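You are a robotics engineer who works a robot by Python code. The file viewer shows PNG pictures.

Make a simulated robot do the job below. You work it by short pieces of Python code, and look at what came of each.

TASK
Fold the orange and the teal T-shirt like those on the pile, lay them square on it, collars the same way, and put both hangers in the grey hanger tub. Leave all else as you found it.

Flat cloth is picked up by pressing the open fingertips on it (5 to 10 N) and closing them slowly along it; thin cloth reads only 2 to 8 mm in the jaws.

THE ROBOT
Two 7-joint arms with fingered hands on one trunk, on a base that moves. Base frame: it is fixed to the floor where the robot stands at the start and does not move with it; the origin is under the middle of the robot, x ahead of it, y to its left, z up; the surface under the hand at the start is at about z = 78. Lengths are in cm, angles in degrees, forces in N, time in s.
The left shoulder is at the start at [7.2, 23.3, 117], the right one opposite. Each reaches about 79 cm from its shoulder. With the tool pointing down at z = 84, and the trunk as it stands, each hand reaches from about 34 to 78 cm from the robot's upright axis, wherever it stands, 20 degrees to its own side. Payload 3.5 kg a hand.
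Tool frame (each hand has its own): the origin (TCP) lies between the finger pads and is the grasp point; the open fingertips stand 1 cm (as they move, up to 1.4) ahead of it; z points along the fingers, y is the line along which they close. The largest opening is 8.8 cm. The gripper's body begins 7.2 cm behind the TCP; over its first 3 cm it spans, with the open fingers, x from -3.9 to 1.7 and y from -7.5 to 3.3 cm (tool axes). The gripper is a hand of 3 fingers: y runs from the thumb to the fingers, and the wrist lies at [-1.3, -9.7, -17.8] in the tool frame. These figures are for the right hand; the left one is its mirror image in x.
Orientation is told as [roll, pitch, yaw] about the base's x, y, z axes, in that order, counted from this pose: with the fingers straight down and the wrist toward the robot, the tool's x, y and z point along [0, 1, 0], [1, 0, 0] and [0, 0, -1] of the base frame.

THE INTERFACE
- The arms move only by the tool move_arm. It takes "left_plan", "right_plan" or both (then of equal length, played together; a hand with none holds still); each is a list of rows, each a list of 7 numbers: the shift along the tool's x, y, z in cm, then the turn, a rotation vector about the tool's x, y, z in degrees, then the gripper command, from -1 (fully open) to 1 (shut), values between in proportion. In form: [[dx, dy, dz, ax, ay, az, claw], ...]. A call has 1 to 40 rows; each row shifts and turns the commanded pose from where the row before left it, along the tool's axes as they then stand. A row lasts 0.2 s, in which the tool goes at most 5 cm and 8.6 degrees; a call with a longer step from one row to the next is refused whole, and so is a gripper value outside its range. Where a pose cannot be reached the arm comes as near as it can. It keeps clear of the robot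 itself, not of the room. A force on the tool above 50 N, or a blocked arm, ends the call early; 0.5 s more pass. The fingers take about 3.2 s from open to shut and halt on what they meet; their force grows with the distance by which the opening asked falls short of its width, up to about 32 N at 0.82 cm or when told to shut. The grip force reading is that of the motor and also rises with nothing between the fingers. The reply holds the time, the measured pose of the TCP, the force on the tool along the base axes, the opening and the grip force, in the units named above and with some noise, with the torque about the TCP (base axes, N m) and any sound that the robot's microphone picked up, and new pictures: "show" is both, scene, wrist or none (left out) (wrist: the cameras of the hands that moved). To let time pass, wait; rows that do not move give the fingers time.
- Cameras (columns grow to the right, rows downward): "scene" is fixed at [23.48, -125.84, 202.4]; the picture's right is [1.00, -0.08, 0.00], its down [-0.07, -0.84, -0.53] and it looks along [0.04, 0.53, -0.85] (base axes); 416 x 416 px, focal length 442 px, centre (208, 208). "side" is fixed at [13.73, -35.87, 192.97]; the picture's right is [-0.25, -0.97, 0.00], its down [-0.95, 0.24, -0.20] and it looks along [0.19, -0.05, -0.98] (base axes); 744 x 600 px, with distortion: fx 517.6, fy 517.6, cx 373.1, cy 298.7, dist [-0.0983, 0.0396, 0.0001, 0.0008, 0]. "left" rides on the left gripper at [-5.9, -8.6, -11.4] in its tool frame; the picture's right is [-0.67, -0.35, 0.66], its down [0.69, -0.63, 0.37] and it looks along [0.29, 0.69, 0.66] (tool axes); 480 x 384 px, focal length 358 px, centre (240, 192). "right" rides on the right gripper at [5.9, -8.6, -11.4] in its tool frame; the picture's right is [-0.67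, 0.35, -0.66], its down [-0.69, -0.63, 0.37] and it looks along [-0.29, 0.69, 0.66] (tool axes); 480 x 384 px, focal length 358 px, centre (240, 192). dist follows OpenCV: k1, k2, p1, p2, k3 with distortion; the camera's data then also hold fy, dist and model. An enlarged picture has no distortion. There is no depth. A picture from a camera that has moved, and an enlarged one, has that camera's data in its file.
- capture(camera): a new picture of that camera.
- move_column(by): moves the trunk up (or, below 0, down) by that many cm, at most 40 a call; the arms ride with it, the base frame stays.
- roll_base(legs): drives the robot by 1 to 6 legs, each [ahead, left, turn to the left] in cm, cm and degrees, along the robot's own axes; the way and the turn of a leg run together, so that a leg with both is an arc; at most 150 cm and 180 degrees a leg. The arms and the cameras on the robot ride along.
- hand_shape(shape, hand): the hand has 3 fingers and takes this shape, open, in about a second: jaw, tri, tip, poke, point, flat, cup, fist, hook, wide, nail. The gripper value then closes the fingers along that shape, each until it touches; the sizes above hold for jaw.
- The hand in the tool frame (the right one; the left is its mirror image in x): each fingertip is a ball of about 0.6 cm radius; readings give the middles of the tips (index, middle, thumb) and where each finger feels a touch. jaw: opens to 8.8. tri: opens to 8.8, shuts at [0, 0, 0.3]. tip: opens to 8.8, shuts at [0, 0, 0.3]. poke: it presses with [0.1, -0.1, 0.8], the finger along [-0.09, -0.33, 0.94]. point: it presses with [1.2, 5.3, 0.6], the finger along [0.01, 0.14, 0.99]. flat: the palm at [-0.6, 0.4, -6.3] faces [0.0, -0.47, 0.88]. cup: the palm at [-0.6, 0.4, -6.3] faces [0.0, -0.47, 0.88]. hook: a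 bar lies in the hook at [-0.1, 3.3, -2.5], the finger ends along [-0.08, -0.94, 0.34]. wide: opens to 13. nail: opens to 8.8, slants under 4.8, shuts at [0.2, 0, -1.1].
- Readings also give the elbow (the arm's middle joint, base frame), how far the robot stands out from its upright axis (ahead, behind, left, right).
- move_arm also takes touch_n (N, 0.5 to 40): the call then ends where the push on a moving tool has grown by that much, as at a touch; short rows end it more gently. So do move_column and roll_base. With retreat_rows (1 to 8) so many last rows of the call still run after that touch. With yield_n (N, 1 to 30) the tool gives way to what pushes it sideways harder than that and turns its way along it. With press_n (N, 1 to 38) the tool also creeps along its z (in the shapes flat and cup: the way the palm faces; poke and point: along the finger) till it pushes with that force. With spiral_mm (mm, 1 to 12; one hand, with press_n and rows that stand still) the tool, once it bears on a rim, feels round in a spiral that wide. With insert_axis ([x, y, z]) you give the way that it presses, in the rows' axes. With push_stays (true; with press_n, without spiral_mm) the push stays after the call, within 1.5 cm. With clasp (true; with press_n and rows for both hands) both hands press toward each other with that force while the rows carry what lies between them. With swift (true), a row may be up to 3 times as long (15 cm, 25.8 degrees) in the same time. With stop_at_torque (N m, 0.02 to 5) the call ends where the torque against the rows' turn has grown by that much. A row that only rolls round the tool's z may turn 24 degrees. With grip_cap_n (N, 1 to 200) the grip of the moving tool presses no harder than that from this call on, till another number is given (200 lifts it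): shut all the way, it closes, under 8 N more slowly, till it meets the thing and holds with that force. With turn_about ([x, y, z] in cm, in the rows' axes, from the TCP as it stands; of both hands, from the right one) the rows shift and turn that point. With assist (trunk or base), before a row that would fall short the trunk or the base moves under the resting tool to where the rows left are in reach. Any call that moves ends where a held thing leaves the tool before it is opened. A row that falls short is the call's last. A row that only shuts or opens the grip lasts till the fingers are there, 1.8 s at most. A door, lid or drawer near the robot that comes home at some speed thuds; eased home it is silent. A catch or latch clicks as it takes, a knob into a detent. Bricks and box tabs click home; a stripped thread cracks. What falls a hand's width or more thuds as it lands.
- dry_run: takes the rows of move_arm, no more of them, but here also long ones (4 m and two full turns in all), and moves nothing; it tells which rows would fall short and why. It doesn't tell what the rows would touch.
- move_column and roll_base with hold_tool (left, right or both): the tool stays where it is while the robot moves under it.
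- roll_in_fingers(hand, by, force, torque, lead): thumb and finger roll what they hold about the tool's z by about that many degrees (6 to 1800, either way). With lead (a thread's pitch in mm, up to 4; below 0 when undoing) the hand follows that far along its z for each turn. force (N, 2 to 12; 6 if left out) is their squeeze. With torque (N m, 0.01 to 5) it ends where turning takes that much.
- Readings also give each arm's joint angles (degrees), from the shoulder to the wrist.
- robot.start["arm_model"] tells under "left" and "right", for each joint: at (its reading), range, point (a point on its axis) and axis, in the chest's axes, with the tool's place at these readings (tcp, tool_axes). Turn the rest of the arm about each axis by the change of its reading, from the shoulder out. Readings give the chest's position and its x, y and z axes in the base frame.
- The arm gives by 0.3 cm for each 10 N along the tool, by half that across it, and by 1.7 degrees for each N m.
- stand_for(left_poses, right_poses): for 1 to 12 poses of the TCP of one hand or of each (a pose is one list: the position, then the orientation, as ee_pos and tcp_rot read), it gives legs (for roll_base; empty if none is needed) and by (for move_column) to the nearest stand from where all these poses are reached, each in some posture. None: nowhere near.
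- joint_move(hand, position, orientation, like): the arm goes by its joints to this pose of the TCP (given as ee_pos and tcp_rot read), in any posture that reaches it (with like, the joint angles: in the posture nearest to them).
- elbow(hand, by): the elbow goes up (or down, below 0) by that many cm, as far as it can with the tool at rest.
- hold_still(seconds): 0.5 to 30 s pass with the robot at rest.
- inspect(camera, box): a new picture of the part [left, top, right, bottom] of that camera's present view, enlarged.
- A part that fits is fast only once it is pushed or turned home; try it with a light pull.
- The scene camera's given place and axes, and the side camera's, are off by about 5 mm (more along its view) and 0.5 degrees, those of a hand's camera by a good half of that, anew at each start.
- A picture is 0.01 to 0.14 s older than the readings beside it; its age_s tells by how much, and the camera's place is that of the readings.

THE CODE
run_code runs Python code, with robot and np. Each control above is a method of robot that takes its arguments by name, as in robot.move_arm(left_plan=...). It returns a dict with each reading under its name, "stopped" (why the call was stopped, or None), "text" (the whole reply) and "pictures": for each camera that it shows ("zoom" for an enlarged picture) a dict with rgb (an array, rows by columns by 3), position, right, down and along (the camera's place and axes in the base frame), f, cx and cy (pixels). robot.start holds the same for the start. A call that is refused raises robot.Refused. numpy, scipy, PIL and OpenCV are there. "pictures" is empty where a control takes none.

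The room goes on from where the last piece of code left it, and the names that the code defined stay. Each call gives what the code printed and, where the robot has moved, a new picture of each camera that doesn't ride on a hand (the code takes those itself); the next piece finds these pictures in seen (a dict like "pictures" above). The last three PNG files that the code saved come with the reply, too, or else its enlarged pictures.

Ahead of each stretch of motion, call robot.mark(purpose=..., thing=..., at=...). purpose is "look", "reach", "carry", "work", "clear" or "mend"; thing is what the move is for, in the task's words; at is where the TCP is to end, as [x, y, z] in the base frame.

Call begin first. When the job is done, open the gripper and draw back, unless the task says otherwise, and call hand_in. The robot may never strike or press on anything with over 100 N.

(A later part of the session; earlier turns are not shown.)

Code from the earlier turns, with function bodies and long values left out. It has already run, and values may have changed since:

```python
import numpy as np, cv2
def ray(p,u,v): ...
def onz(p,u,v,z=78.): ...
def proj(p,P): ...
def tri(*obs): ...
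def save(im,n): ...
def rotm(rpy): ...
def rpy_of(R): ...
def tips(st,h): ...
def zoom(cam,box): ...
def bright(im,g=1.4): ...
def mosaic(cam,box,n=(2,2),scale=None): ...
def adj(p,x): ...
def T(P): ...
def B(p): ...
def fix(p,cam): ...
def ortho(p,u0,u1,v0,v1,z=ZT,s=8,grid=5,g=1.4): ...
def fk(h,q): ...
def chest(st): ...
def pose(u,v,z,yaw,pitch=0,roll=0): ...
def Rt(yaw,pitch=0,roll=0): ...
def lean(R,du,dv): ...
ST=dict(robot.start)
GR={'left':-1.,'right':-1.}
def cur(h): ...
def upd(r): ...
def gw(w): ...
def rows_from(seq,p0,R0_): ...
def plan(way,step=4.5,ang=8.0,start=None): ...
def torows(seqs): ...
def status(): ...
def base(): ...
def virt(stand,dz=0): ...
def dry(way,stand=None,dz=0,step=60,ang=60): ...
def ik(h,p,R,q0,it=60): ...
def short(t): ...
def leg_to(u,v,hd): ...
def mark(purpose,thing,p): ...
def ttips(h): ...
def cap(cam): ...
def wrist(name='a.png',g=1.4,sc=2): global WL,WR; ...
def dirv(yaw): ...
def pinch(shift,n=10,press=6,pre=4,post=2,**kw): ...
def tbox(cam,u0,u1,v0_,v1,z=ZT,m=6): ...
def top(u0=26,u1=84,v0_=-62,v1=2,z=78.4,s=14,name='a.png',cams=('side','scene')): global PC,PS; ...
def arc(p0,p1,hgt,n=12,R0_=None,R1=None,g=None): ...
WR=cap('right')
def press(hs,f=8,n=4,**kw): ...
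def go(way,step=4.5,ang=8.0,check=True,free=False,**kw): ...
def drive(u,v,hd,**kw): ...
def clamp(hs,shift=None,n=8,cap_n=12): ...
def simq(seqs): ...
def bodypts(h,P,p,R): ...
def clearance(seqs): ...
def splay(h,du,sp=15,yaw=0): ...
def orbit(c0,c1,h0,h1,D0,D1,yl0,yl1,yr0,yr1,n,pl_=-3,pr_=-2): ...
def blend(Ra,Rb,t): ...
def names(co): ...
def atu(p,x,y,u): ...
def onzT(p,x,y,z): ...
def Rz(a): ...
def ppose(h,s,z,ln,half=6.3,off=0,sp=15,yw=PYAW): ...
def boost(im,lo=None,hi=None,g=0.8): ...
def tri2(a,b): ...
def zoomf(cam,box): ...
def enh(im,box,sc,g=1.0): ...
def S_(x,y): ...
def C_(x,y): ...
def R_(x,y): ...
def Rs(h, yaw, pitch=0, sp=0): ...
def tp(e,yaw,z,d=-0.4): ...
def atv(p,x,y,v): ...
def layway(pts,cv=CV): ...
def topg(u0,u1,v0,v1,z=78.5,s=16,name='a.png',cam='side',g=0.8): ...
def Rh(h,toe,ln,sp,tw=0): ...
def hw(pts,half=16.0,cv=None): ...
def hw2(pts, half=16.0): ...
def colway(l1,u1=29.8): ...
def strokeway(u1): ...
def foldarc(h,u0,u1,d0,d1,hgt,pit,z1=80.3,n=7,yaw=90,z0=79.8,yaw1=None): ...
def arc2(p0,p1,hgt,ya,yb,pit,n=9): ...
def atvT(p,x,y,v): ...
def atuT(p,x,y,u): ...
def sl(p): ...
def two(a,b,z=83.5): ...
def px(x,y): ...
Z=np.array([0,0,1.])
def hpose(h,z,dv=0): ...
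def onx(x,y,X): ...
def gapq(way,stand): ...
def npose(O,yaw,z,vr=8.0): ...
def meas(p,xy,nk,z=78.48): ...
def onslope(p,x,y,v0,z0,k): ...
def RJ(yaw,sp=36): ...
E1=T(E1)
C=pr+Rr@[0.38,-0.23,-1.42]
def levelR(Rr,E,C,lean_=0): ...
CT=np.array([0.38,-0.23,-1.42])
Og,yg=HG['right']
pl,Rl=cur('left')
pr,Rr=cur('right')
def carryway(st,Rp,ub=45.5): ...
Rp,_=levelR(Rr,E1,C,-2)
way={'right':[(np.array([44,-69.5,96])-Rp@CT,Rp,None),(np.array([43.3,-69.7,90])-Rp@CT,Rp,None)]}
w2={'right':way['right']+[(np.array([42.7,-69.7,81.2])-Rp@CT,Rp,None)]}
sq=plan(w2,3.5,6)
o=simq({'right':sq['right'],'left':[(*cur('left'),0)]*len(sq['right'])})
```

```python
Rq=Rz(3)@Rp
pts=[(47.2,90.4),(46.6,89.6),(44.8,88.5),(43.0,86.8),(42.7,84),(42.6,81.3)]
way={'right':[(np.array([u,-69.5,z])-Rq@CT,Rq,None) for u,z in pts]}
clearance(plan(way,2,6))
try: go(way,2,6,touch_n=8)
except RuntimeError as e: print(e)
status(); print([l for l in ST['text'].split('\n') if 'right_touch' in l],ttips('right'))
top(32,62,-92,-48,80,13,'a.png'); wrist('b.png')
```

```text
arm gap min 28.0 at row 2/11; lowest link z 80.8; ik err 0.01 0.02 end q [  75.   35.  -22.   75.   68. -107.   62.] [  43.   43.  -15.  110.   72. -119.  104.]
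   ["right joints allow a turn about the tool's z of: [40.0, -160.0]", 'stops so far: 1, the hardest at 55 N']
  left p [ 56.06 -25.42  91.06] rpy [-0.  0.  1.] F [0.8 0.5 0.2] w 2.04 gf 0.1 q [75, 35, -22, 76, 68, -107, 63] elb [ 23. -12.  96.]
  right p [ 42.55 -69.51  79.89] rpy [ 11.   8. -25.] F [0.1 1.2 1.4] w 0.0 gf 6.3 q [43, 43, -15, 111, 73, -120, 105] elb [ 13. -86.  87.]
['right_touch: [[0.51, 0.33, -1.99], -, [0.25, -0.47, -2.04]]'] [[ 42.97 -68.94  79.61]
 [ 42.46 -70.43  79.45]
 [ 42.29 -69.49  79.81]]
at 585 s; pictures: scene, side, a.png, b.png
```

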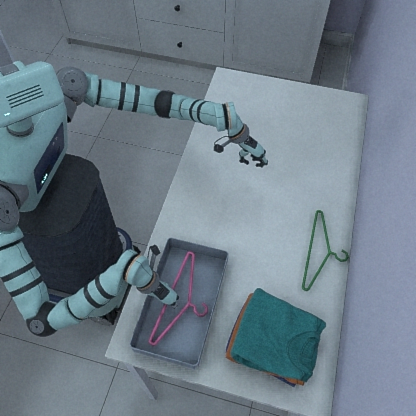

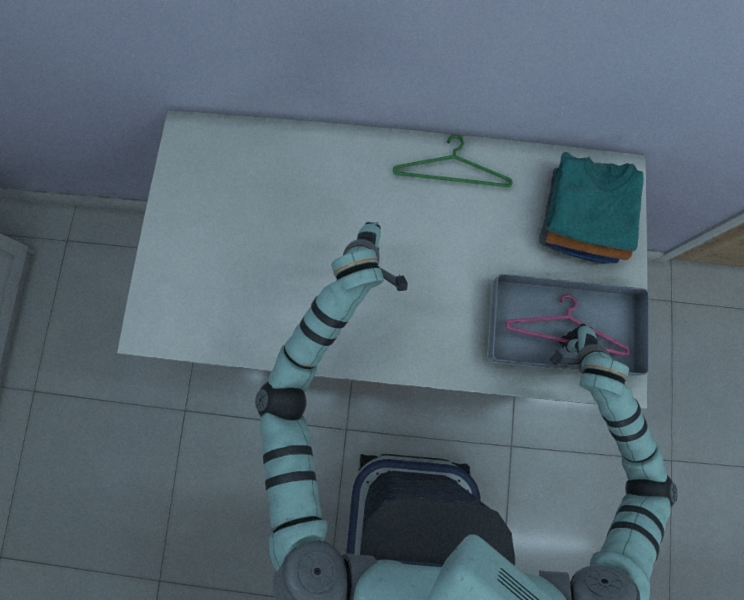

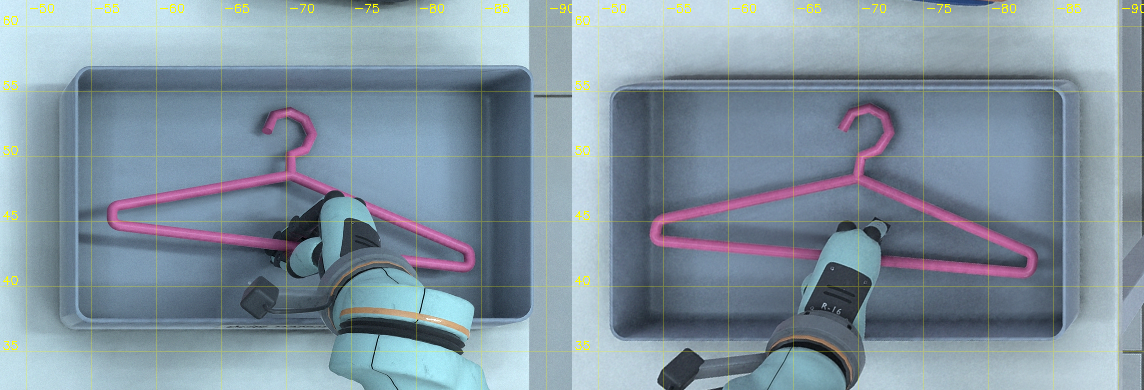

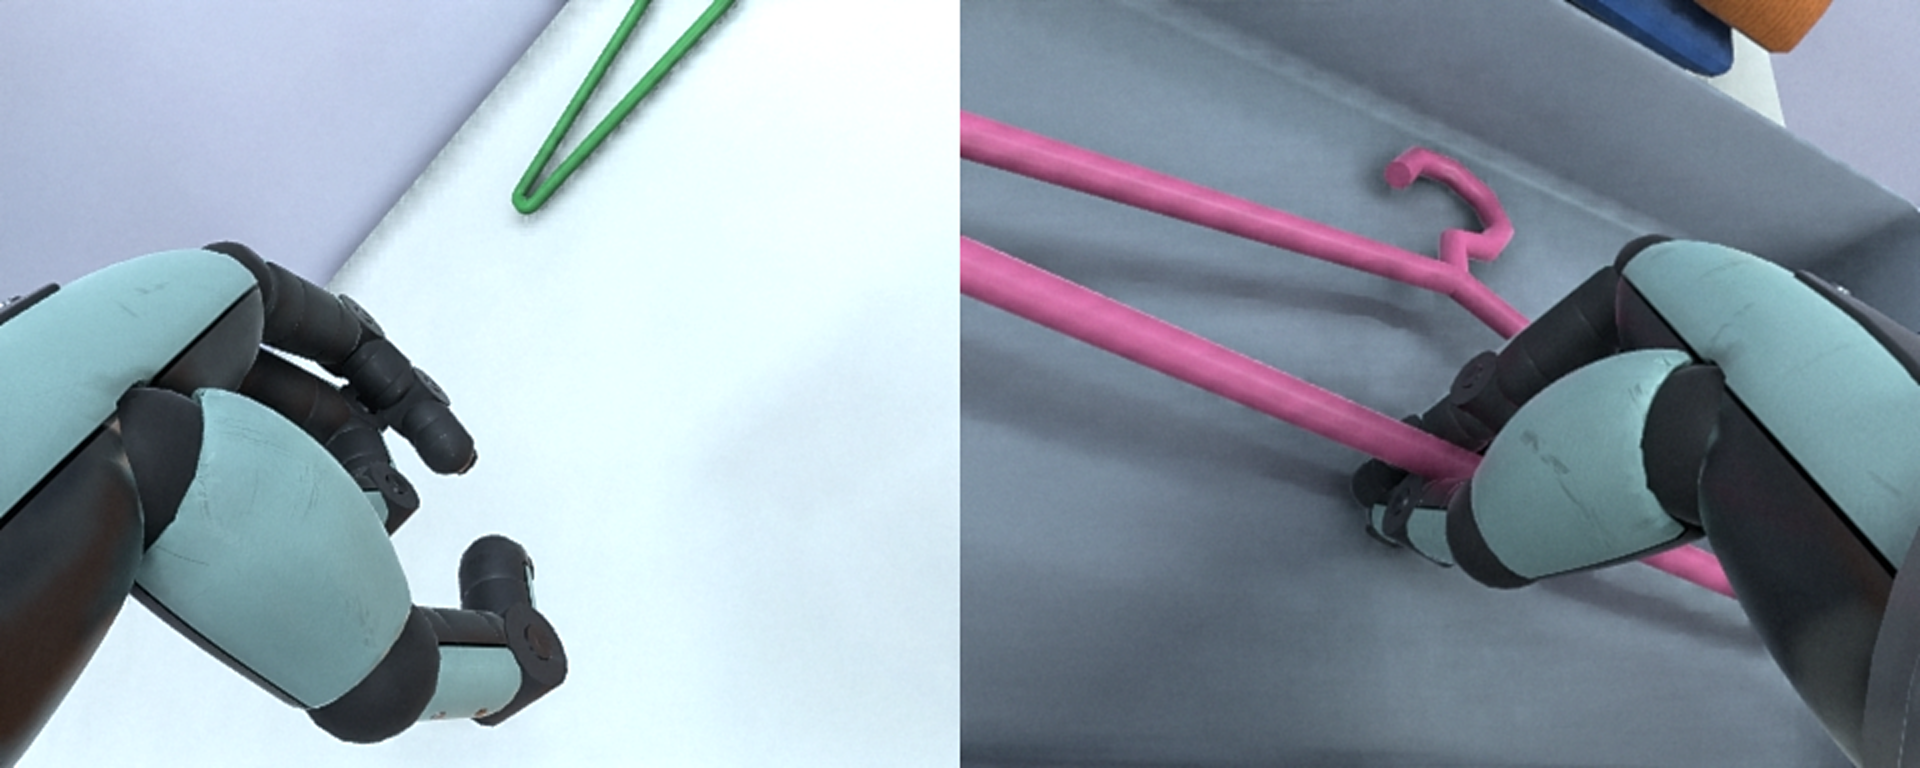

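```python
p,R=cur('right')
mark('clear','pink hanger',[47,-64,93])
way={'right':[(p+[0.2,0,0.1],R,gw(2.8),6),(p+[0.5,0,4],R,gw(2.8),2),(p+[2,1,10],Rz(8)@R,gw(2.6),2)]}
go(way,free=True); status()
top(32,62,-92,-48,79,13,'a.png'); wrist('b.png')
def envgap(way,stand,dz=0):
    f=virt(stand,dz); w={h:[(*f(q[0],q[1]),q[2]) for q in ws] for h,ws in way.items()}
    seqs=plan(w); o=simq(seqs); b=base(); out=[]
    Rr_=Rz(stand[2]-b[2])
    back=lambda P:(P-[b[0],b[1],0])@Rr_.T+[stand[0],stand[1],dz]
    a=o['right'][-1]; A,ra=bodypts('right',*a[2:]); A=back(A)
    def boxd(P,lo,hi): return np.linalg.norm(np.maximum(0,np.maximum(np.array(lo)-P,P-np.array(hi))),axis=1)
    return 'elbow',back(a[2][3]).round(),'tub %.1f'%(boxd(A,[37,-86.5,78],[55.6,-53,84.3])-ra).min(),'pile %.1f'%(boxd(A,[62,-85,78],[86,-62,88.5])-ra).min(),'err %.2f %.2f'%(o['left'][-1][1],a[1])
Rj=RJ(yg); pj=Og+[0,0,80.65]+0.8*Rj[:,2]
for st in [(5.5,-45,0),(5.5,-40,0),(5.5,-35,0),(3,-42,0)]:
    way={'right':[(pj+[-3,-8,9],Rj,None),(pj,Rj,None)],'left':[npose(Og,yg,86,7.5)+(None,),npose(Og,yg,77.4,7.5)+(None,)]}
    print(st,envgap(way,st),short(dry(way,stand=st))[:100])
```

```text
["right joints allow a turn about the tool's z of: [50.0, -130.0]", 'stops so far: 1, the hardest at 55 N']
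  left p [ 56.07 -25.41  91.06] rpy [-0.  0.  1.] F [-0.3 -0.   0.6] w 2.04 gf 0.1 q [75, 35, -21, 76, 68, -108, 63] elb [ 23. -12.  96.]
  right p [ 44.55 -68.49  89.87] rpy [ 11.   8. -17.] F [-0.7  0.1 -1.2] w 2.63 gf 0.1 q [58, 48, -14, 107, 92, -131, 106] elb [ 18. -86.  92.]
(5.5, -45, 0) ('elbow', array([ 42., -65.,  90.]), 'tub 0.3', 'pile 0.0', 'err 0.00 0.02') every row is in reach
(5.5, -40, 0) ('elbow', array([ 41., -63.,  89.]), 'tub -1.1', 'pile 0.5', 'err 0.00 0.01') every row is in reach
(5.5, -35, 0) ('elbow', array([ 41., -60.,  88.]), 'tub -1.9', 'pile 1.2', 'err 0.00 0.01') every row is in reach
(3, -42, 0) ('elbow', array([ 41., -62.,  93.]), 'tub 2.6', 'pile 1.2', 'err 0.01 0.00') every row is in reach
at 591 s; pictures: scene, side, a.png, b.png
```

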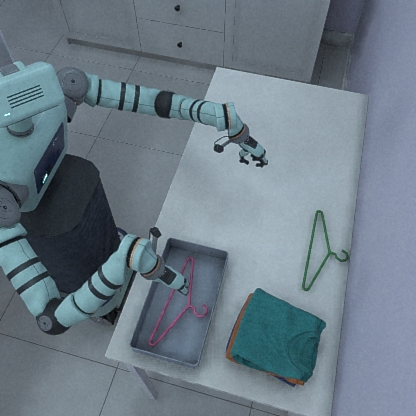

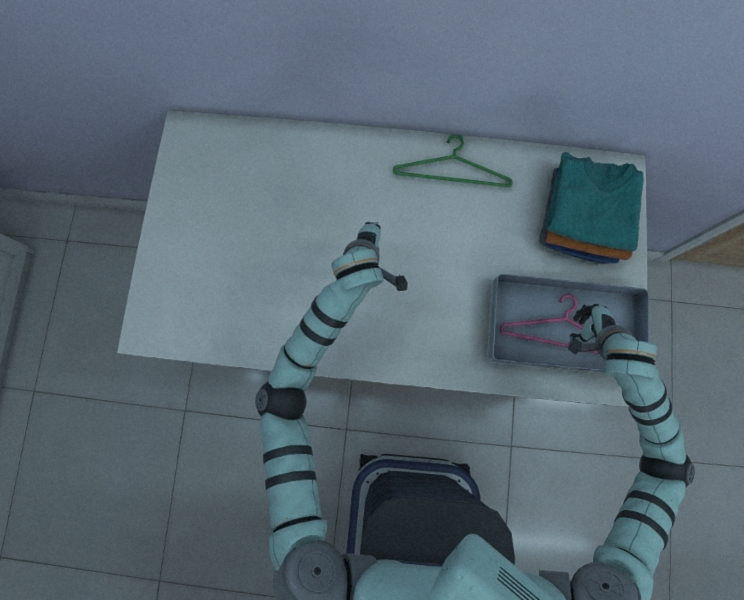

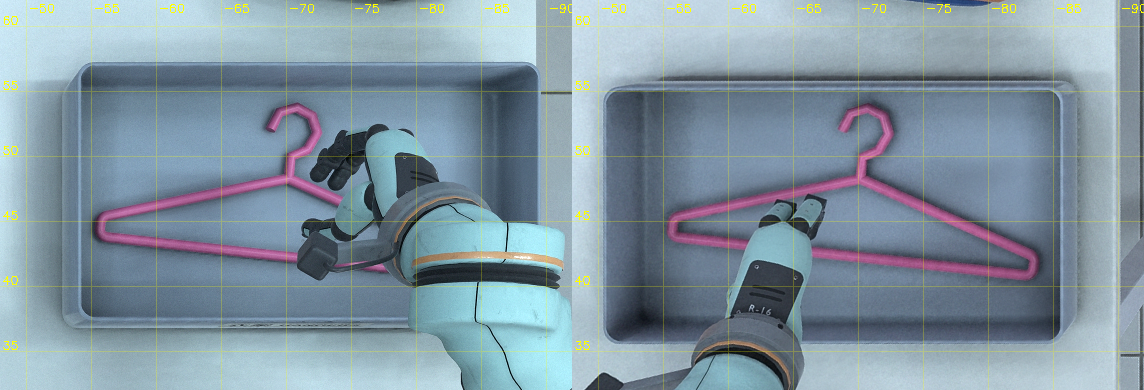

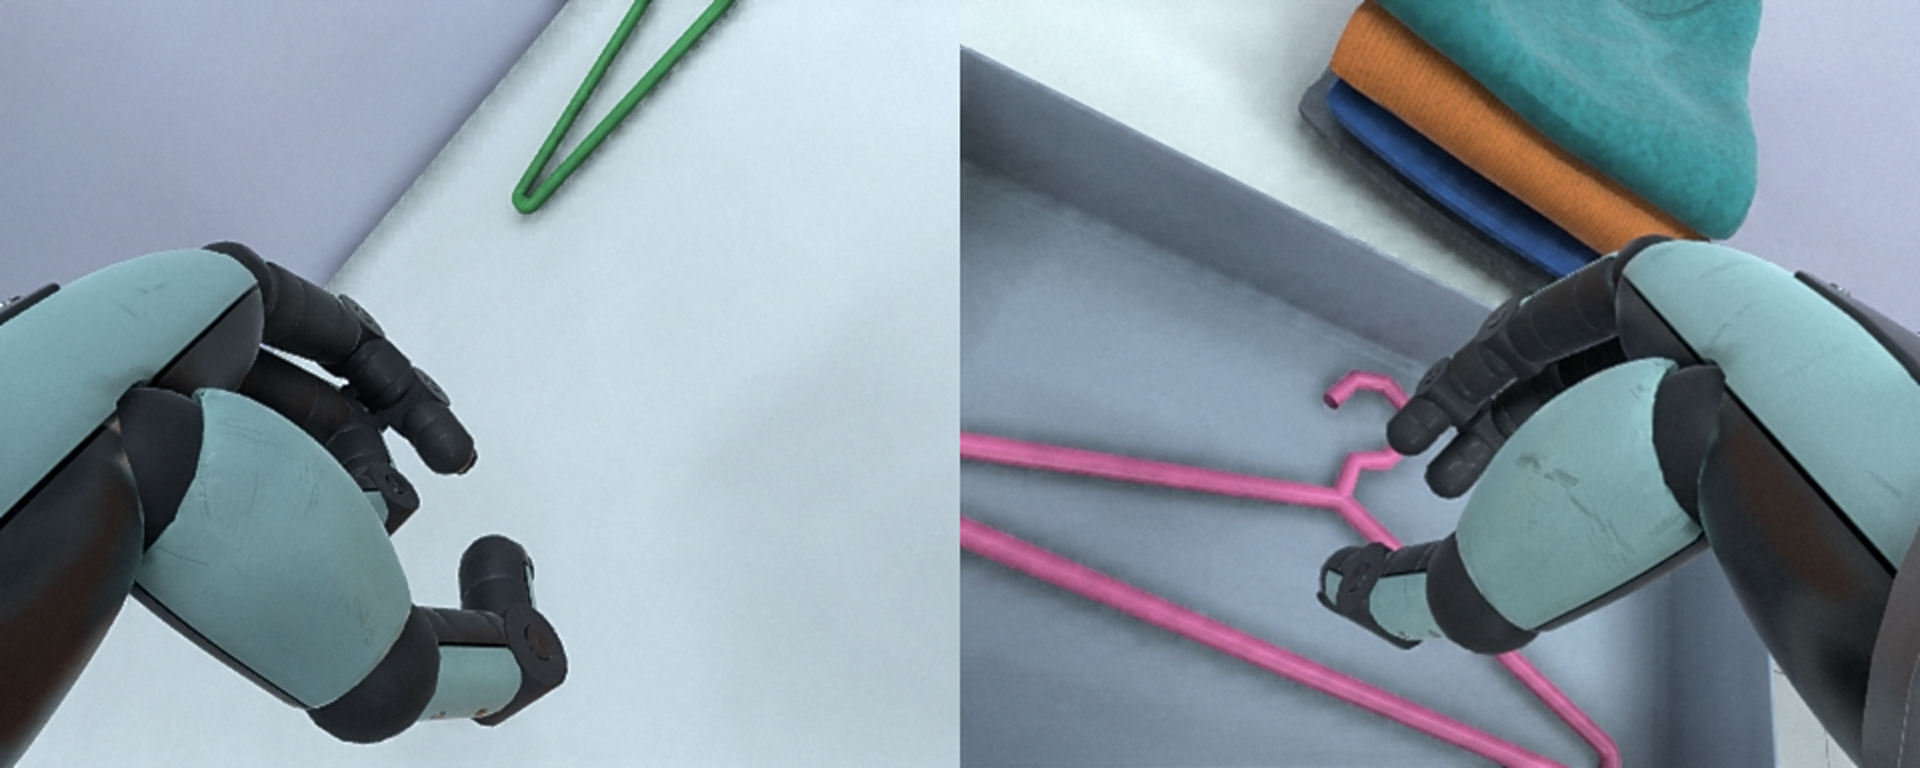

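```python
def boxd(P,lo,hi): return np.linalg.norm(np.maximum(0,np.maximum(np.array(lo)-P,P-np.array(hi))),axis=1)
def ev(way,stand):
    f=virt(stand); w={h:[(*f(q[0],q[1]),q[2]) for q in ws] for h,ws in way.items()}
    o=simq(plan(w)); b=base(); Rr_=Rz(stand[2]-b[2])
    back=lambda P:(P-[b[0],b[1],0])@Rr_.T+[stand[0],stand[1],0]
    a=o['right'][-1]; l=o['left'][-1]; A,ra=bodypts('right',*a[2:]); L,rl=bodypts('left',*l[2:])
    gap=(np.linalg.norm(A[:,None]-L[None],axis=2)-ra[:,None]-rl[None]).min(); A=back(A)
    return np.array([gap,(boxd(A,[37,-86.5,78],[55.6,-53,84.3])-ra).min(),(boxd(A,[63.5,-85,78],[86,-62.5,88])-ra).min(),max(l[1],a[1]),back(a[2][3])[2],a[0][3],l[0][3]])
res=[]
for st in [(3,-42,0),(3.5,-46,0),(5,-48,0)]:
  for sp,yr,ln,off in [(36,10,12,0),(28,14,12,-1),(22,18,12,-1.5),(26,18,5,-1),(20,22,12,-1.5),(24,12,20,-1.5)]:
    Rj=Rz(yg+yr)@splay('right',ln,sp); pj=Og+[0,off,80.6]+0.8*Rj[:,2]
    way={'right':[(pj+[-3,-8,9],Rj,None),(pj,Rj,None)],'left':[npose(Og,yg,86,7.5)+(None,),npose(Og,yg,81,7.5)+(None,)]}
    print(st,sp,yr,ln,off,ev(way,st).round(1))
```

```text
(3, -42, 0) 36 10 12 0 [ 1.4  2.6  2.2  0.  92.9 34.4 29.2]
(3, -42, 0) 28 14 12 -1 [ 1.5  3.6  2.8  0.  93.5 35.5 29.2]
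(3, -42, 0) 22 18 12 -1.5 [ 1.6  4.4  3.4  0.  94.2 35.  29.2]
(3, -42, 0) 26 18 5 -1 [  0.8   7.8   5.3   0.3 100.2  10.9  29.2]
(3, -42, 0) 20 22 12 -1.5 [ 1.9  5.1  3.6  0.  95.2 30.8 29.2]
(3, -42, 0) 24 12 20 -1.5 [ 2.5  0.5  2.7  0.  90.3 48.2 29.2]
(3.5, -46, 0) 36 10 12 0 [ 1.4  3.1  1.9  0.  93.9 30.6 41.4]
(3.5, -46, 0) 28 14 12 -1 [ 1.5  4.1  2.6  0.  94.5 31.8 41.4]
(3.5, -46, 0) 22 18 12 -1.5 [ 1.6  5.   3.2  0.  95.2 31.  41.4]
(3.5, -46, 0) 26 18 5 -1 [  0.8   8.3   5.3   0.8 101.6   4.3  41.4]
(3.5, -46, 0) 20 22 12 -1.5 [ 1.9  5.7  3.5  0.  96.4 26.1 41.4]
(3.5, -46, 0) 24 12 20 -1.5 [ 2.5  1.3  2.2  0.  91.1 45.3 41.4]
(5, -48, 0) 36 10 12 0 [ 1.4  2.3  1.2  0.  92.2 38.4 52.5]
(5, -48, 0) 28 14 12 -1 [ 1.5  3.   1.8  0.  92.8 39.4 52.5]
(5, -48, 0) 22 18 12 -1.5 [ 1.6  3.7  2.4  0.  93.5 38.8 52.5]
(5, -48, 0) 26 18 5 -1 [ 0.8  7.1  4.2  0.  98.2 19.6 52.5]
(5, -48, 0) 20 22 12 -1.5 [ 1.9  4.5  2.6  0.  94.3 35.5 52.5]
(5, -48, 0) 24 12 20 -1.5 [ 2.5  0.4  1.6  0.  90.2 50.2 52.5]
at 591 s; pictures: none, as the robot has not moved
```

```python
def RJ(yaw): return Rz(yaw+16)@splay('right',12,26)
st=(3.5,-45,0); f=virt(st); Rj=RJ(yg); pj=Og+[0,-1.2,80.6]+0.8*Rj[:,2]
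way={'left':[f(*npose(Og,yg,84,7.5))+(gw(1.9),)],'right':[f(pj+[-2,-7,9],Rj)+(gw(2.4),)]}
clearance(plan(way))
mark('reach','green hanger',npose(Og,yg,77.5,7.5)[0])
go(way,free=True,grip_cap_n=12)
drive(*st); status(); wrist('b.png')
```

```text
arm gap min 9.3 at row 6/6; lowest link z 84.3; ik err 0.01 0.02 end q [ 86.  19. -31.  42.  53. -80.  51.] [ 73.  20. -12.  61.  67. -72.  34.]
   ["left joints allow a turn about the tool's z of: [40.0, -30.0]", "right joints allow a turn about the tool's z of: [80.0, -40.0]", 'stops so far: 1, the hardest at 55 N']
drive [17.5  0.7 -0.6] None [  3.21 -44.52   0.11]
  left p [ 78.98 -34.22  83.95] rpy [ 0.  0. -2.] F [ 0.1  0.5 -0.2] w 2.04 gf 0.1 q [85, 20, -30, 45, 53, -82, 52] elb [ 43. -21.  98.]
  right p [ 76.76 -49.67  88.95] rpy [ 26. -12.  15.] F [-0.4 -0.4  0.8] w 2.52 gf 0.1 q [73, 21, -14, 63, 68, -71, 35] elb [ 41. -71.  93.]
at 596 s; pictures: scene, side, b.png
```

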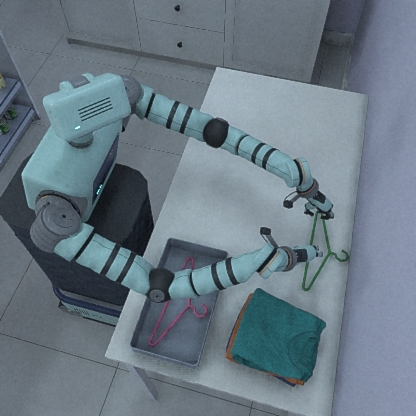

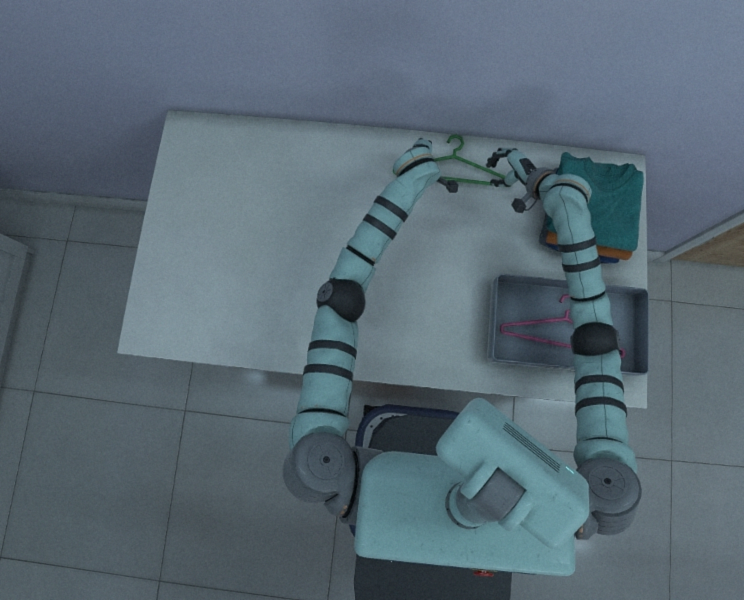

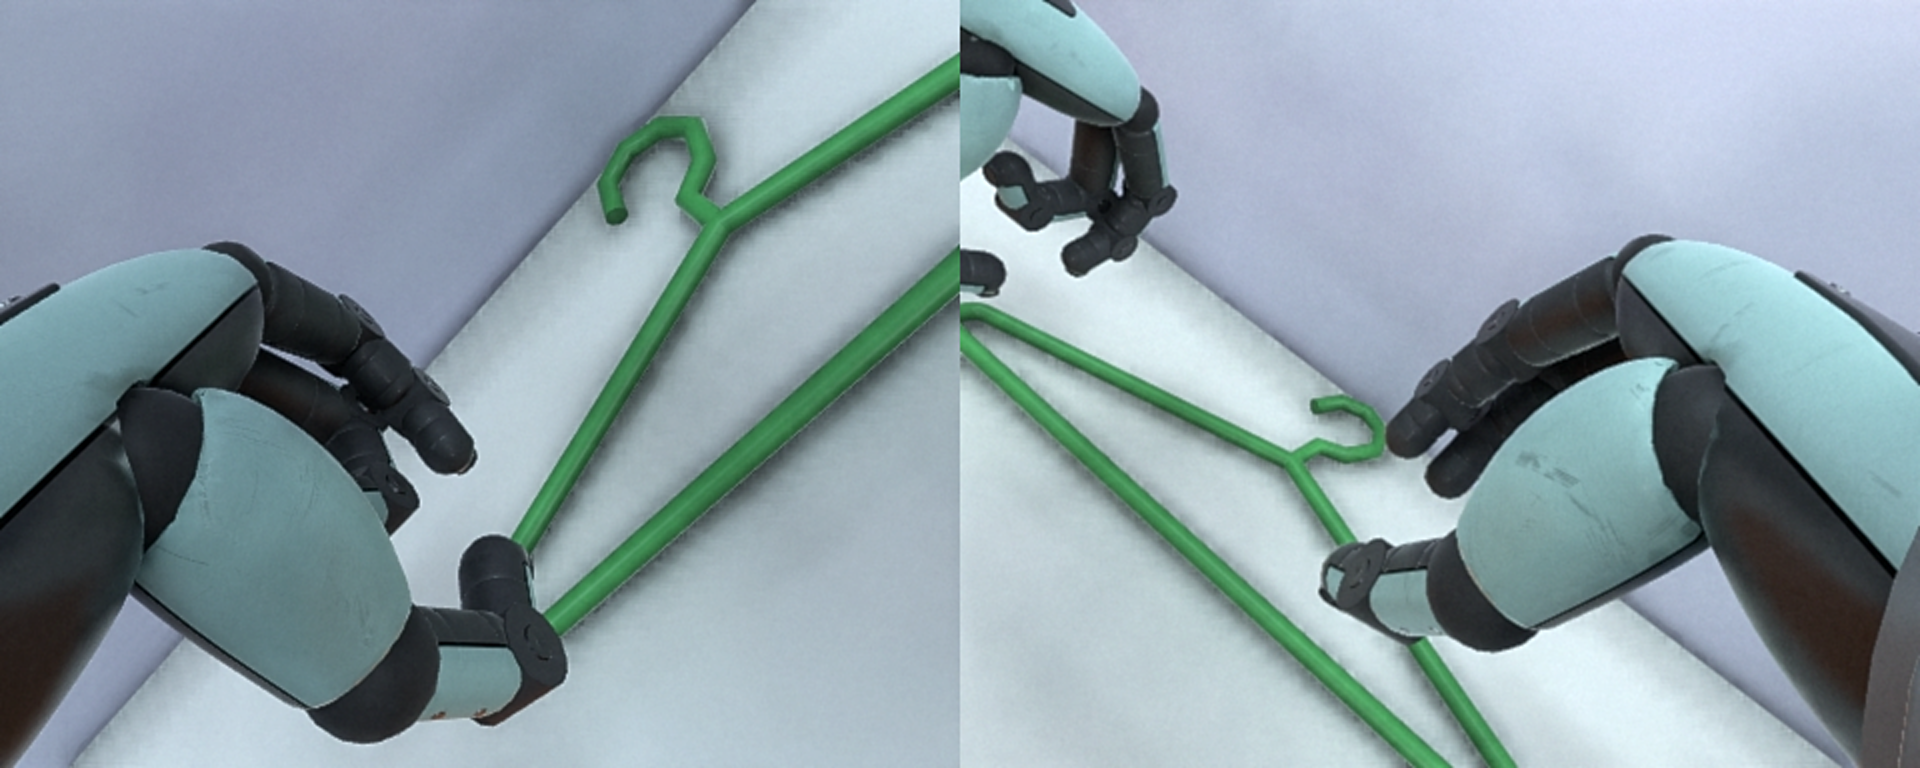

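```python
O1,y1=meas(WL,[(580,603),(760,440),(940,278)],(718,222)); O2,y2=meas(WR,[(1000-960,373),(1200-960,557),(1420-960,757)],(1294-960,461))
O=O1.copy(); O[1]=(O1[1]+O2[1])/2; yaw=(y1+y2)/2
Rj=RJ(yaw); pj=O+[0,-1.2,80.6]+0.8*Rj[:,2]
def np2(z): p,R=npose(O,yaw,z,7.2); return p+Rz(yaw)@[-0.42,0,0],R
way={'left':[np2(79.6)+(None,2),np2(77.65)+(None,4)],'right':[(pj-7*Rj[:,2],Rj,None),(pj-5.5*Rj[:,2],Rj,None)]}
gp=clearance(plan(way)); assert gp>1.5
go(way,free=True)
r=press(['left'],4.2,7); status(); print([l for l in r['text'].split('\n') if 'left_touch' in l or 'left_fingertips' in l])
if cur('left')[0][2]<77.62:
    rows=[[0,0.12,0,0,0,0,1.]]*2+[[0,0,0,0,0,0,1.]]*5
    r=upd(robot.move_arm(left_plan=rows,press_n=4.2,grip_cap_n=5)); GR['left']=1.
    status(); print([l for l in r['text'].split('\n') if 'left_touch' in l or 'left_fingertips' in l],r['stopped'])
wrist('b.png')
```

```text
yaw 0.2 neck [ 85.5  -42.2   78.48] height 6.11 bar mid [ 79.39 -42.22   0.  ]
yaw -1.2 neck [ 85.51 -41.99  78.48] height 6.10 bar mid [ 79.41 -41.86   0.  ]
arm gap min 5.7 at row 6/6; lowest link z 82.4; ik err 0.01 0.01 end q [ 84.  16. -34.  34.  48. -68.  48.] [ 80.  14. -15.  42.  66. -58.  22.]
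   ["left joints allow a turn about the tool's z of: [30.0, -20.0]", "right joints allow a turn about the tool's z of: [60.0, -20.0]", 'stops so far: 1, the hardest at 55 N']
  left p [ 79.1  -34.63  77.54] rpy [ 0.  0. -1.] F [1.1 1.3 4.2] w 1.96 gf 0.1 q [83, 16, -33, 37, 48, -70, 49] elb [ 42. -23.  96.]
  right p [ 79.09 -45.46  84.71] rpy [ 26. -12.  16.] F [-0.1  0.1 -0.3] w 2.52 gf 0.0 q [79, 14, -15, 44, 65, -59, 23] elb [ 42. -67.  95.]
['left_fingertips: [[-0.22, 1.48, -1.16], [0.72, -0.27, -3.95], [-0.13, -1.61, -1.19]]', 'left_touch: [[-0.47, 1.17, -0.57], -, -]']
  left p [ 79.38 -34.67  77.51] rpy [ 0.  0. -1.] F [-0.3 -0.6  3.7] w 0.41 gf 4.8 q [84, 16, -33, 34, 48, -69, 48] elb [ 42. -23.  97.]
  right p [ 79.1  -45.49  84.73] rpy [ 26. -12.  16.] F [-0.2  0.  -0.3] w 2.52 gf 0.1 q [79, 14, -15, 44, 65, -59, 23] elb [ 42. -67.  95.]
['left_fingertips: [[-0.31, 0.55, -1.11], [0.68, -0.28, -4.54], [-0.19, -1.0, -1.13]]', 'left_touch: [[-0.34, 0.39, -0.8], -, [-0.2, -0.63, -0.99]]'] None
at 601 s; pictures: scene, side, b.png
```

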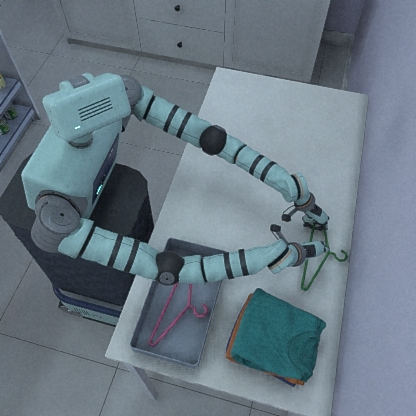

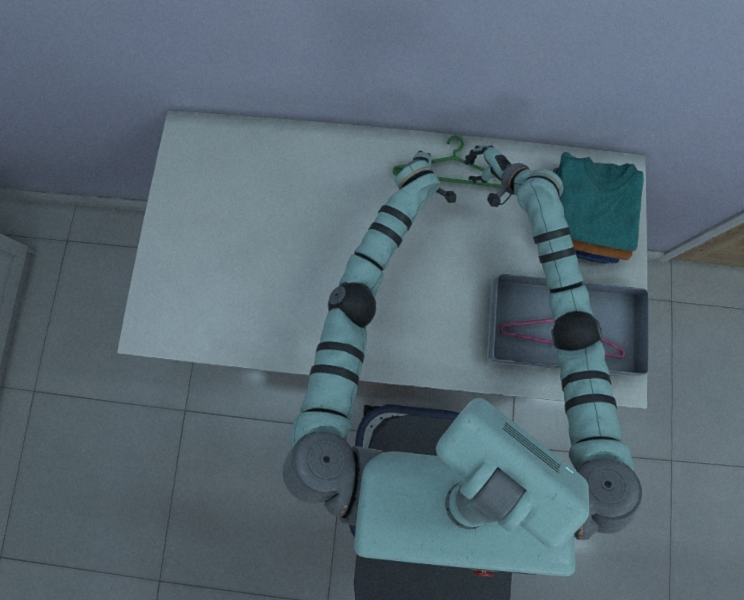

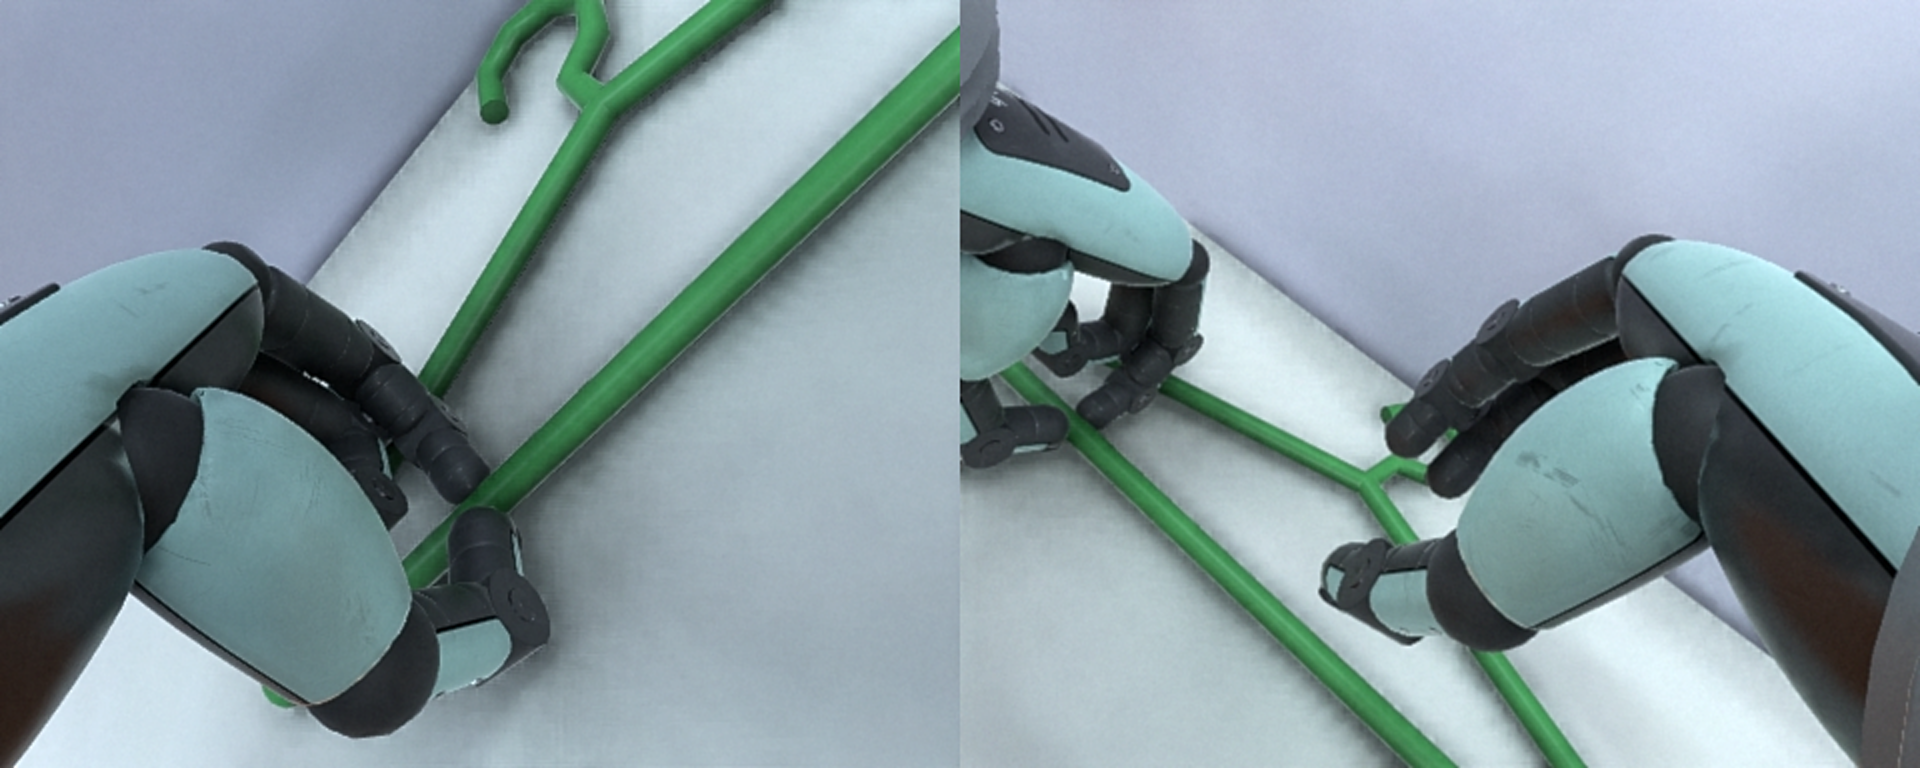

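```python
p,R=cur('left')
mark('carry','green hanger',[42.7,-69.7,81])
try: go({'left':[(p+Z*3.7,R,1.,5)]})
except RuntimeError as e: print(e)
status(); print([l for l in ST['text'].split('\n') if 'left_touch' in l or 'left_fingertips' in l]); wrist('b.png')
```

```text
["left joints allow a turn about the tool's z of: [30.0, -20.0]", 'stops so far: 1, the hardest at 55 N']
  left p [ 79.33 -34.68  81.13] rpy [ 0.  0. -1.] F [ 0.2 -0.   0.9] w 0.3 gf 5.2 q [85, 17, -31, 40, 50, -76, 50] elb [ 43. -22.  98.]
  right p [ 79.06 -45.44  84.76] rpy [ 26. -12.  16.] F [-0.5 -0.1 -0.7] w 2.52 gf 0.1 q [79, 14, -15, 44, 65, -59, 23] elb [ 42. -67.  95.]
['left_fingertips: [[-0.31, 0.64, -1.0], [0.66, -0.16, -4.78], [-0.31, -1.06, -1.18]]', 'left_touch: [[-0.24, 0.25, -0.84], -, [-0.19, -0.45, -0.85]]']
at 603 s; pictures: scene, side, b.png
```

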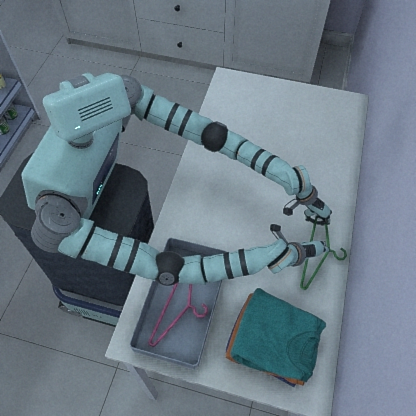

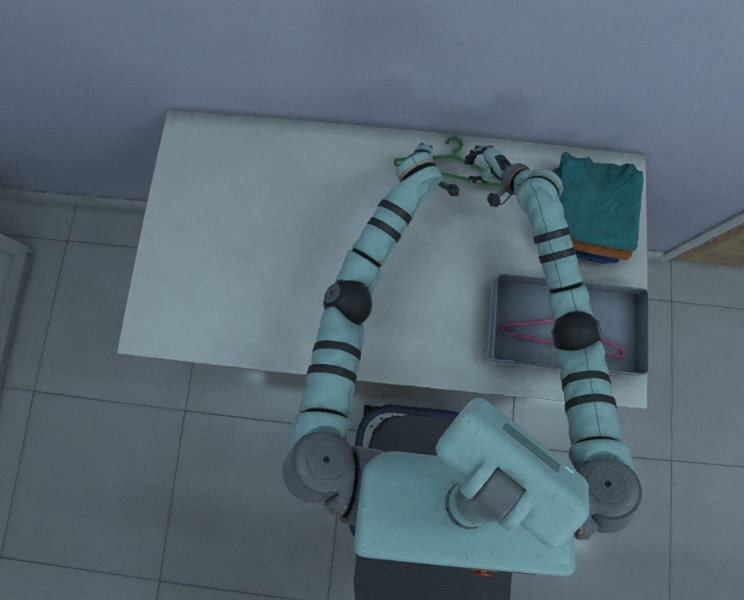

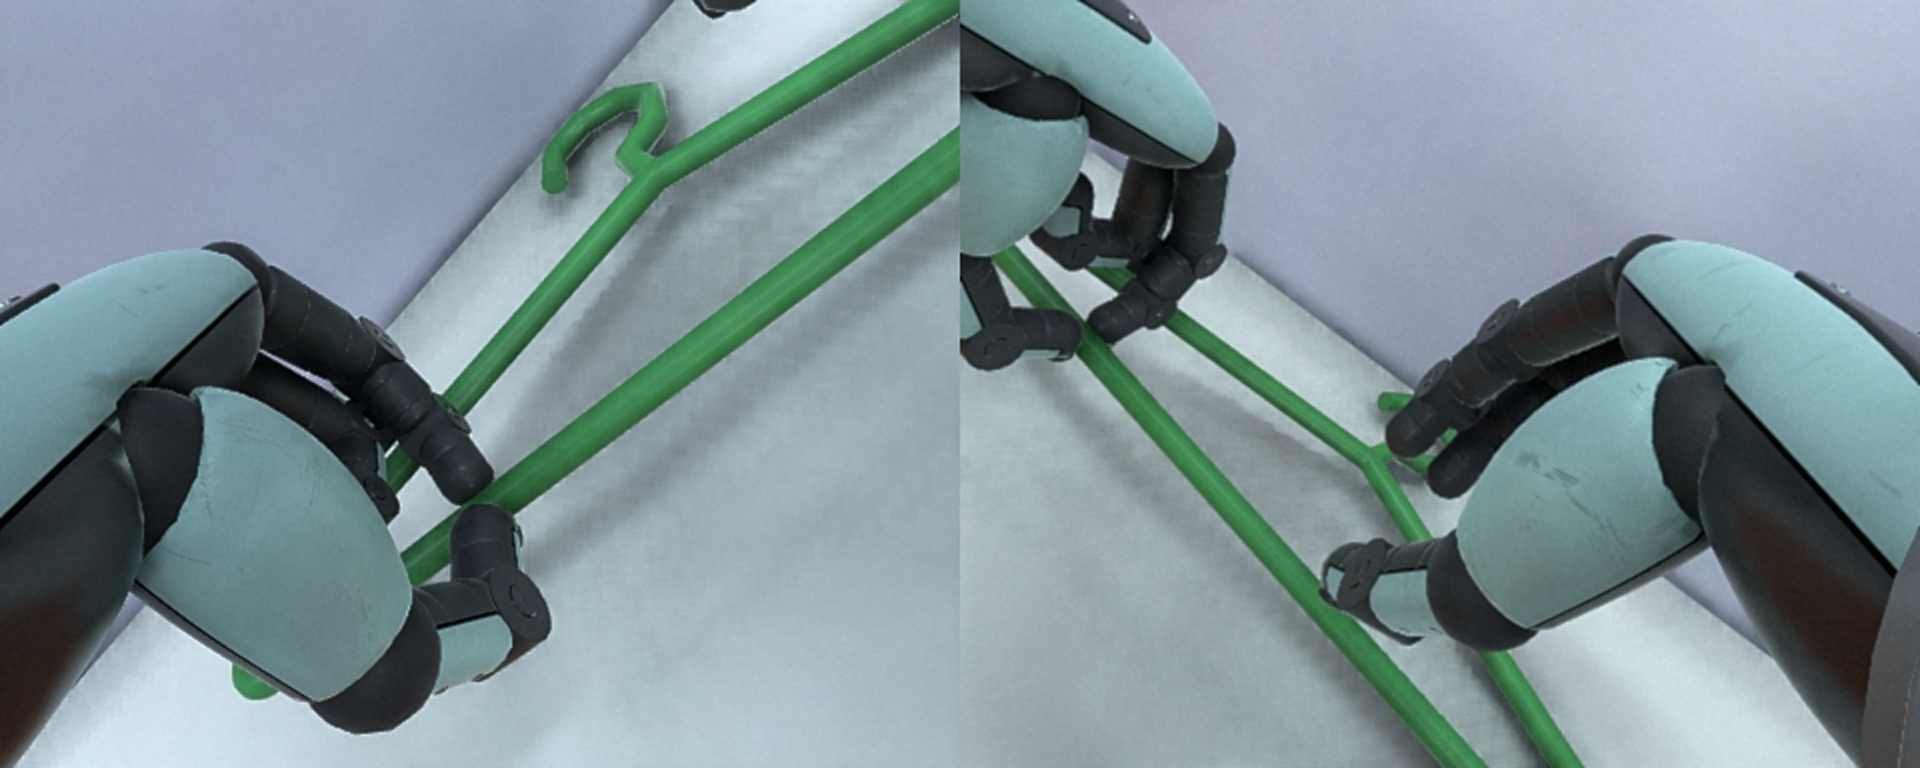

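```python
pl,Rl=cur('left'); pin=pl+Rl@[-0.15,-0.15,-0.8]; k=(pin[2]-78.7)/20.8
P=np.array([onslope(WL,*q,pin[1],pin[2],k) for q in [(560,455),(750,310),(900,197)]]+[onslope(WR,q[0]-960,q[1],pin[1],pin[2],k) for q in [(1150,415),(1290,572),(1440,742)]]); print(pin.round(2),P.round(2))
N,res=tri((WL,652/2,177/2),(WR,(1372-960)/2,459/2)); N=T(N); print('neck',N.round(2),res)
vb=N[1]-0.05-1.2; kk,cc=np.polyfit(P[:,1],P[:,0],1)
barc=np.array([kk*vb+cc,vb,pin[2]+k*(vb-pin[1])]); Rj=RJ(-np.degrees(np.arctan(kk))); pj=barc+0.8*Rj[:,2]
way={'right':[(pj-3*Rj[:,2],Rj,None,2),(pj,Rj,None,3)]}
gp=clearance(plan(way)); print(barc.round(2),pj.round(2),[(pj+Rj@t).round(2) for t in np.array(ST['right_fingertips'])])
print(ev({'right':way['right'],'left':[(pl,Rl,None)]*2},base()).round(1))
assert gp>1.0 and abs(barc[0]-79.3)<0.6
go(way); status(); print([l for l in ST['text'].split('\n') if 'touch' in l]); wrist('b.png')
```

```text
[ 79.18 -34.83  81.93] [[ 79.15 -36.57  81.66]
 [ 79.05 -41.01  80.97]
 [ 78.95 -44.14  80.48]
 [ 79.13 -37.74  81.48]
 [ 78.93 -43.34  80.61]
 [ 78.71 -48.68  79.78]]
neck [ 84.71 -41.9   79.91] [0.0, 0.0]
arm gap min 1.2 at row 5/5; lowest link z 83.4; ik err 0.00 0.00 end q [ 86.  17. -31.  37.  49. -75.  49.] [ 80.   9. -17.  33.  62. -47.  17.]
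[ 78.94 -43.15  80.64] [ 79.   -42.77  79.94] [array([ 80.62, -41.83,  80.2 ]), array([ 81.06, -42.97,  79.57]), array([ 77.24, -43.06,  79.3 ])]
[ 1.2  4.3  2.8  0.  94.5 32.7 36.5]
   ["right joints allow a turn about the tool's z of: [40.0, 0.0]", 'stops so far: 1, the hardest at 55 N']
  left p [ 79.33 -34.66  81.1 ] rpy [ 0.  0. -1.] F [0.3 0.  0.9] w 0.3 gf 4.5 q [85, 17, -31, 40, 50, -76, 50] elb [ 43. -22.  98.]
  right p [ 79.03 -42.82  79.92] rpy [ 26. -12.  14.] F [-0.3 -0.   0.3] w 2.52 gf 0.1 q [79, 9, -17, 35, 61, -49, 19] elb [ 41. -64.  94.]
['left_touch: [[-0.26, 0.22, -0.81], -, [-0.21, -0.5, -0.86]]']
at 604 s; pictures: scene, side, b.png
```

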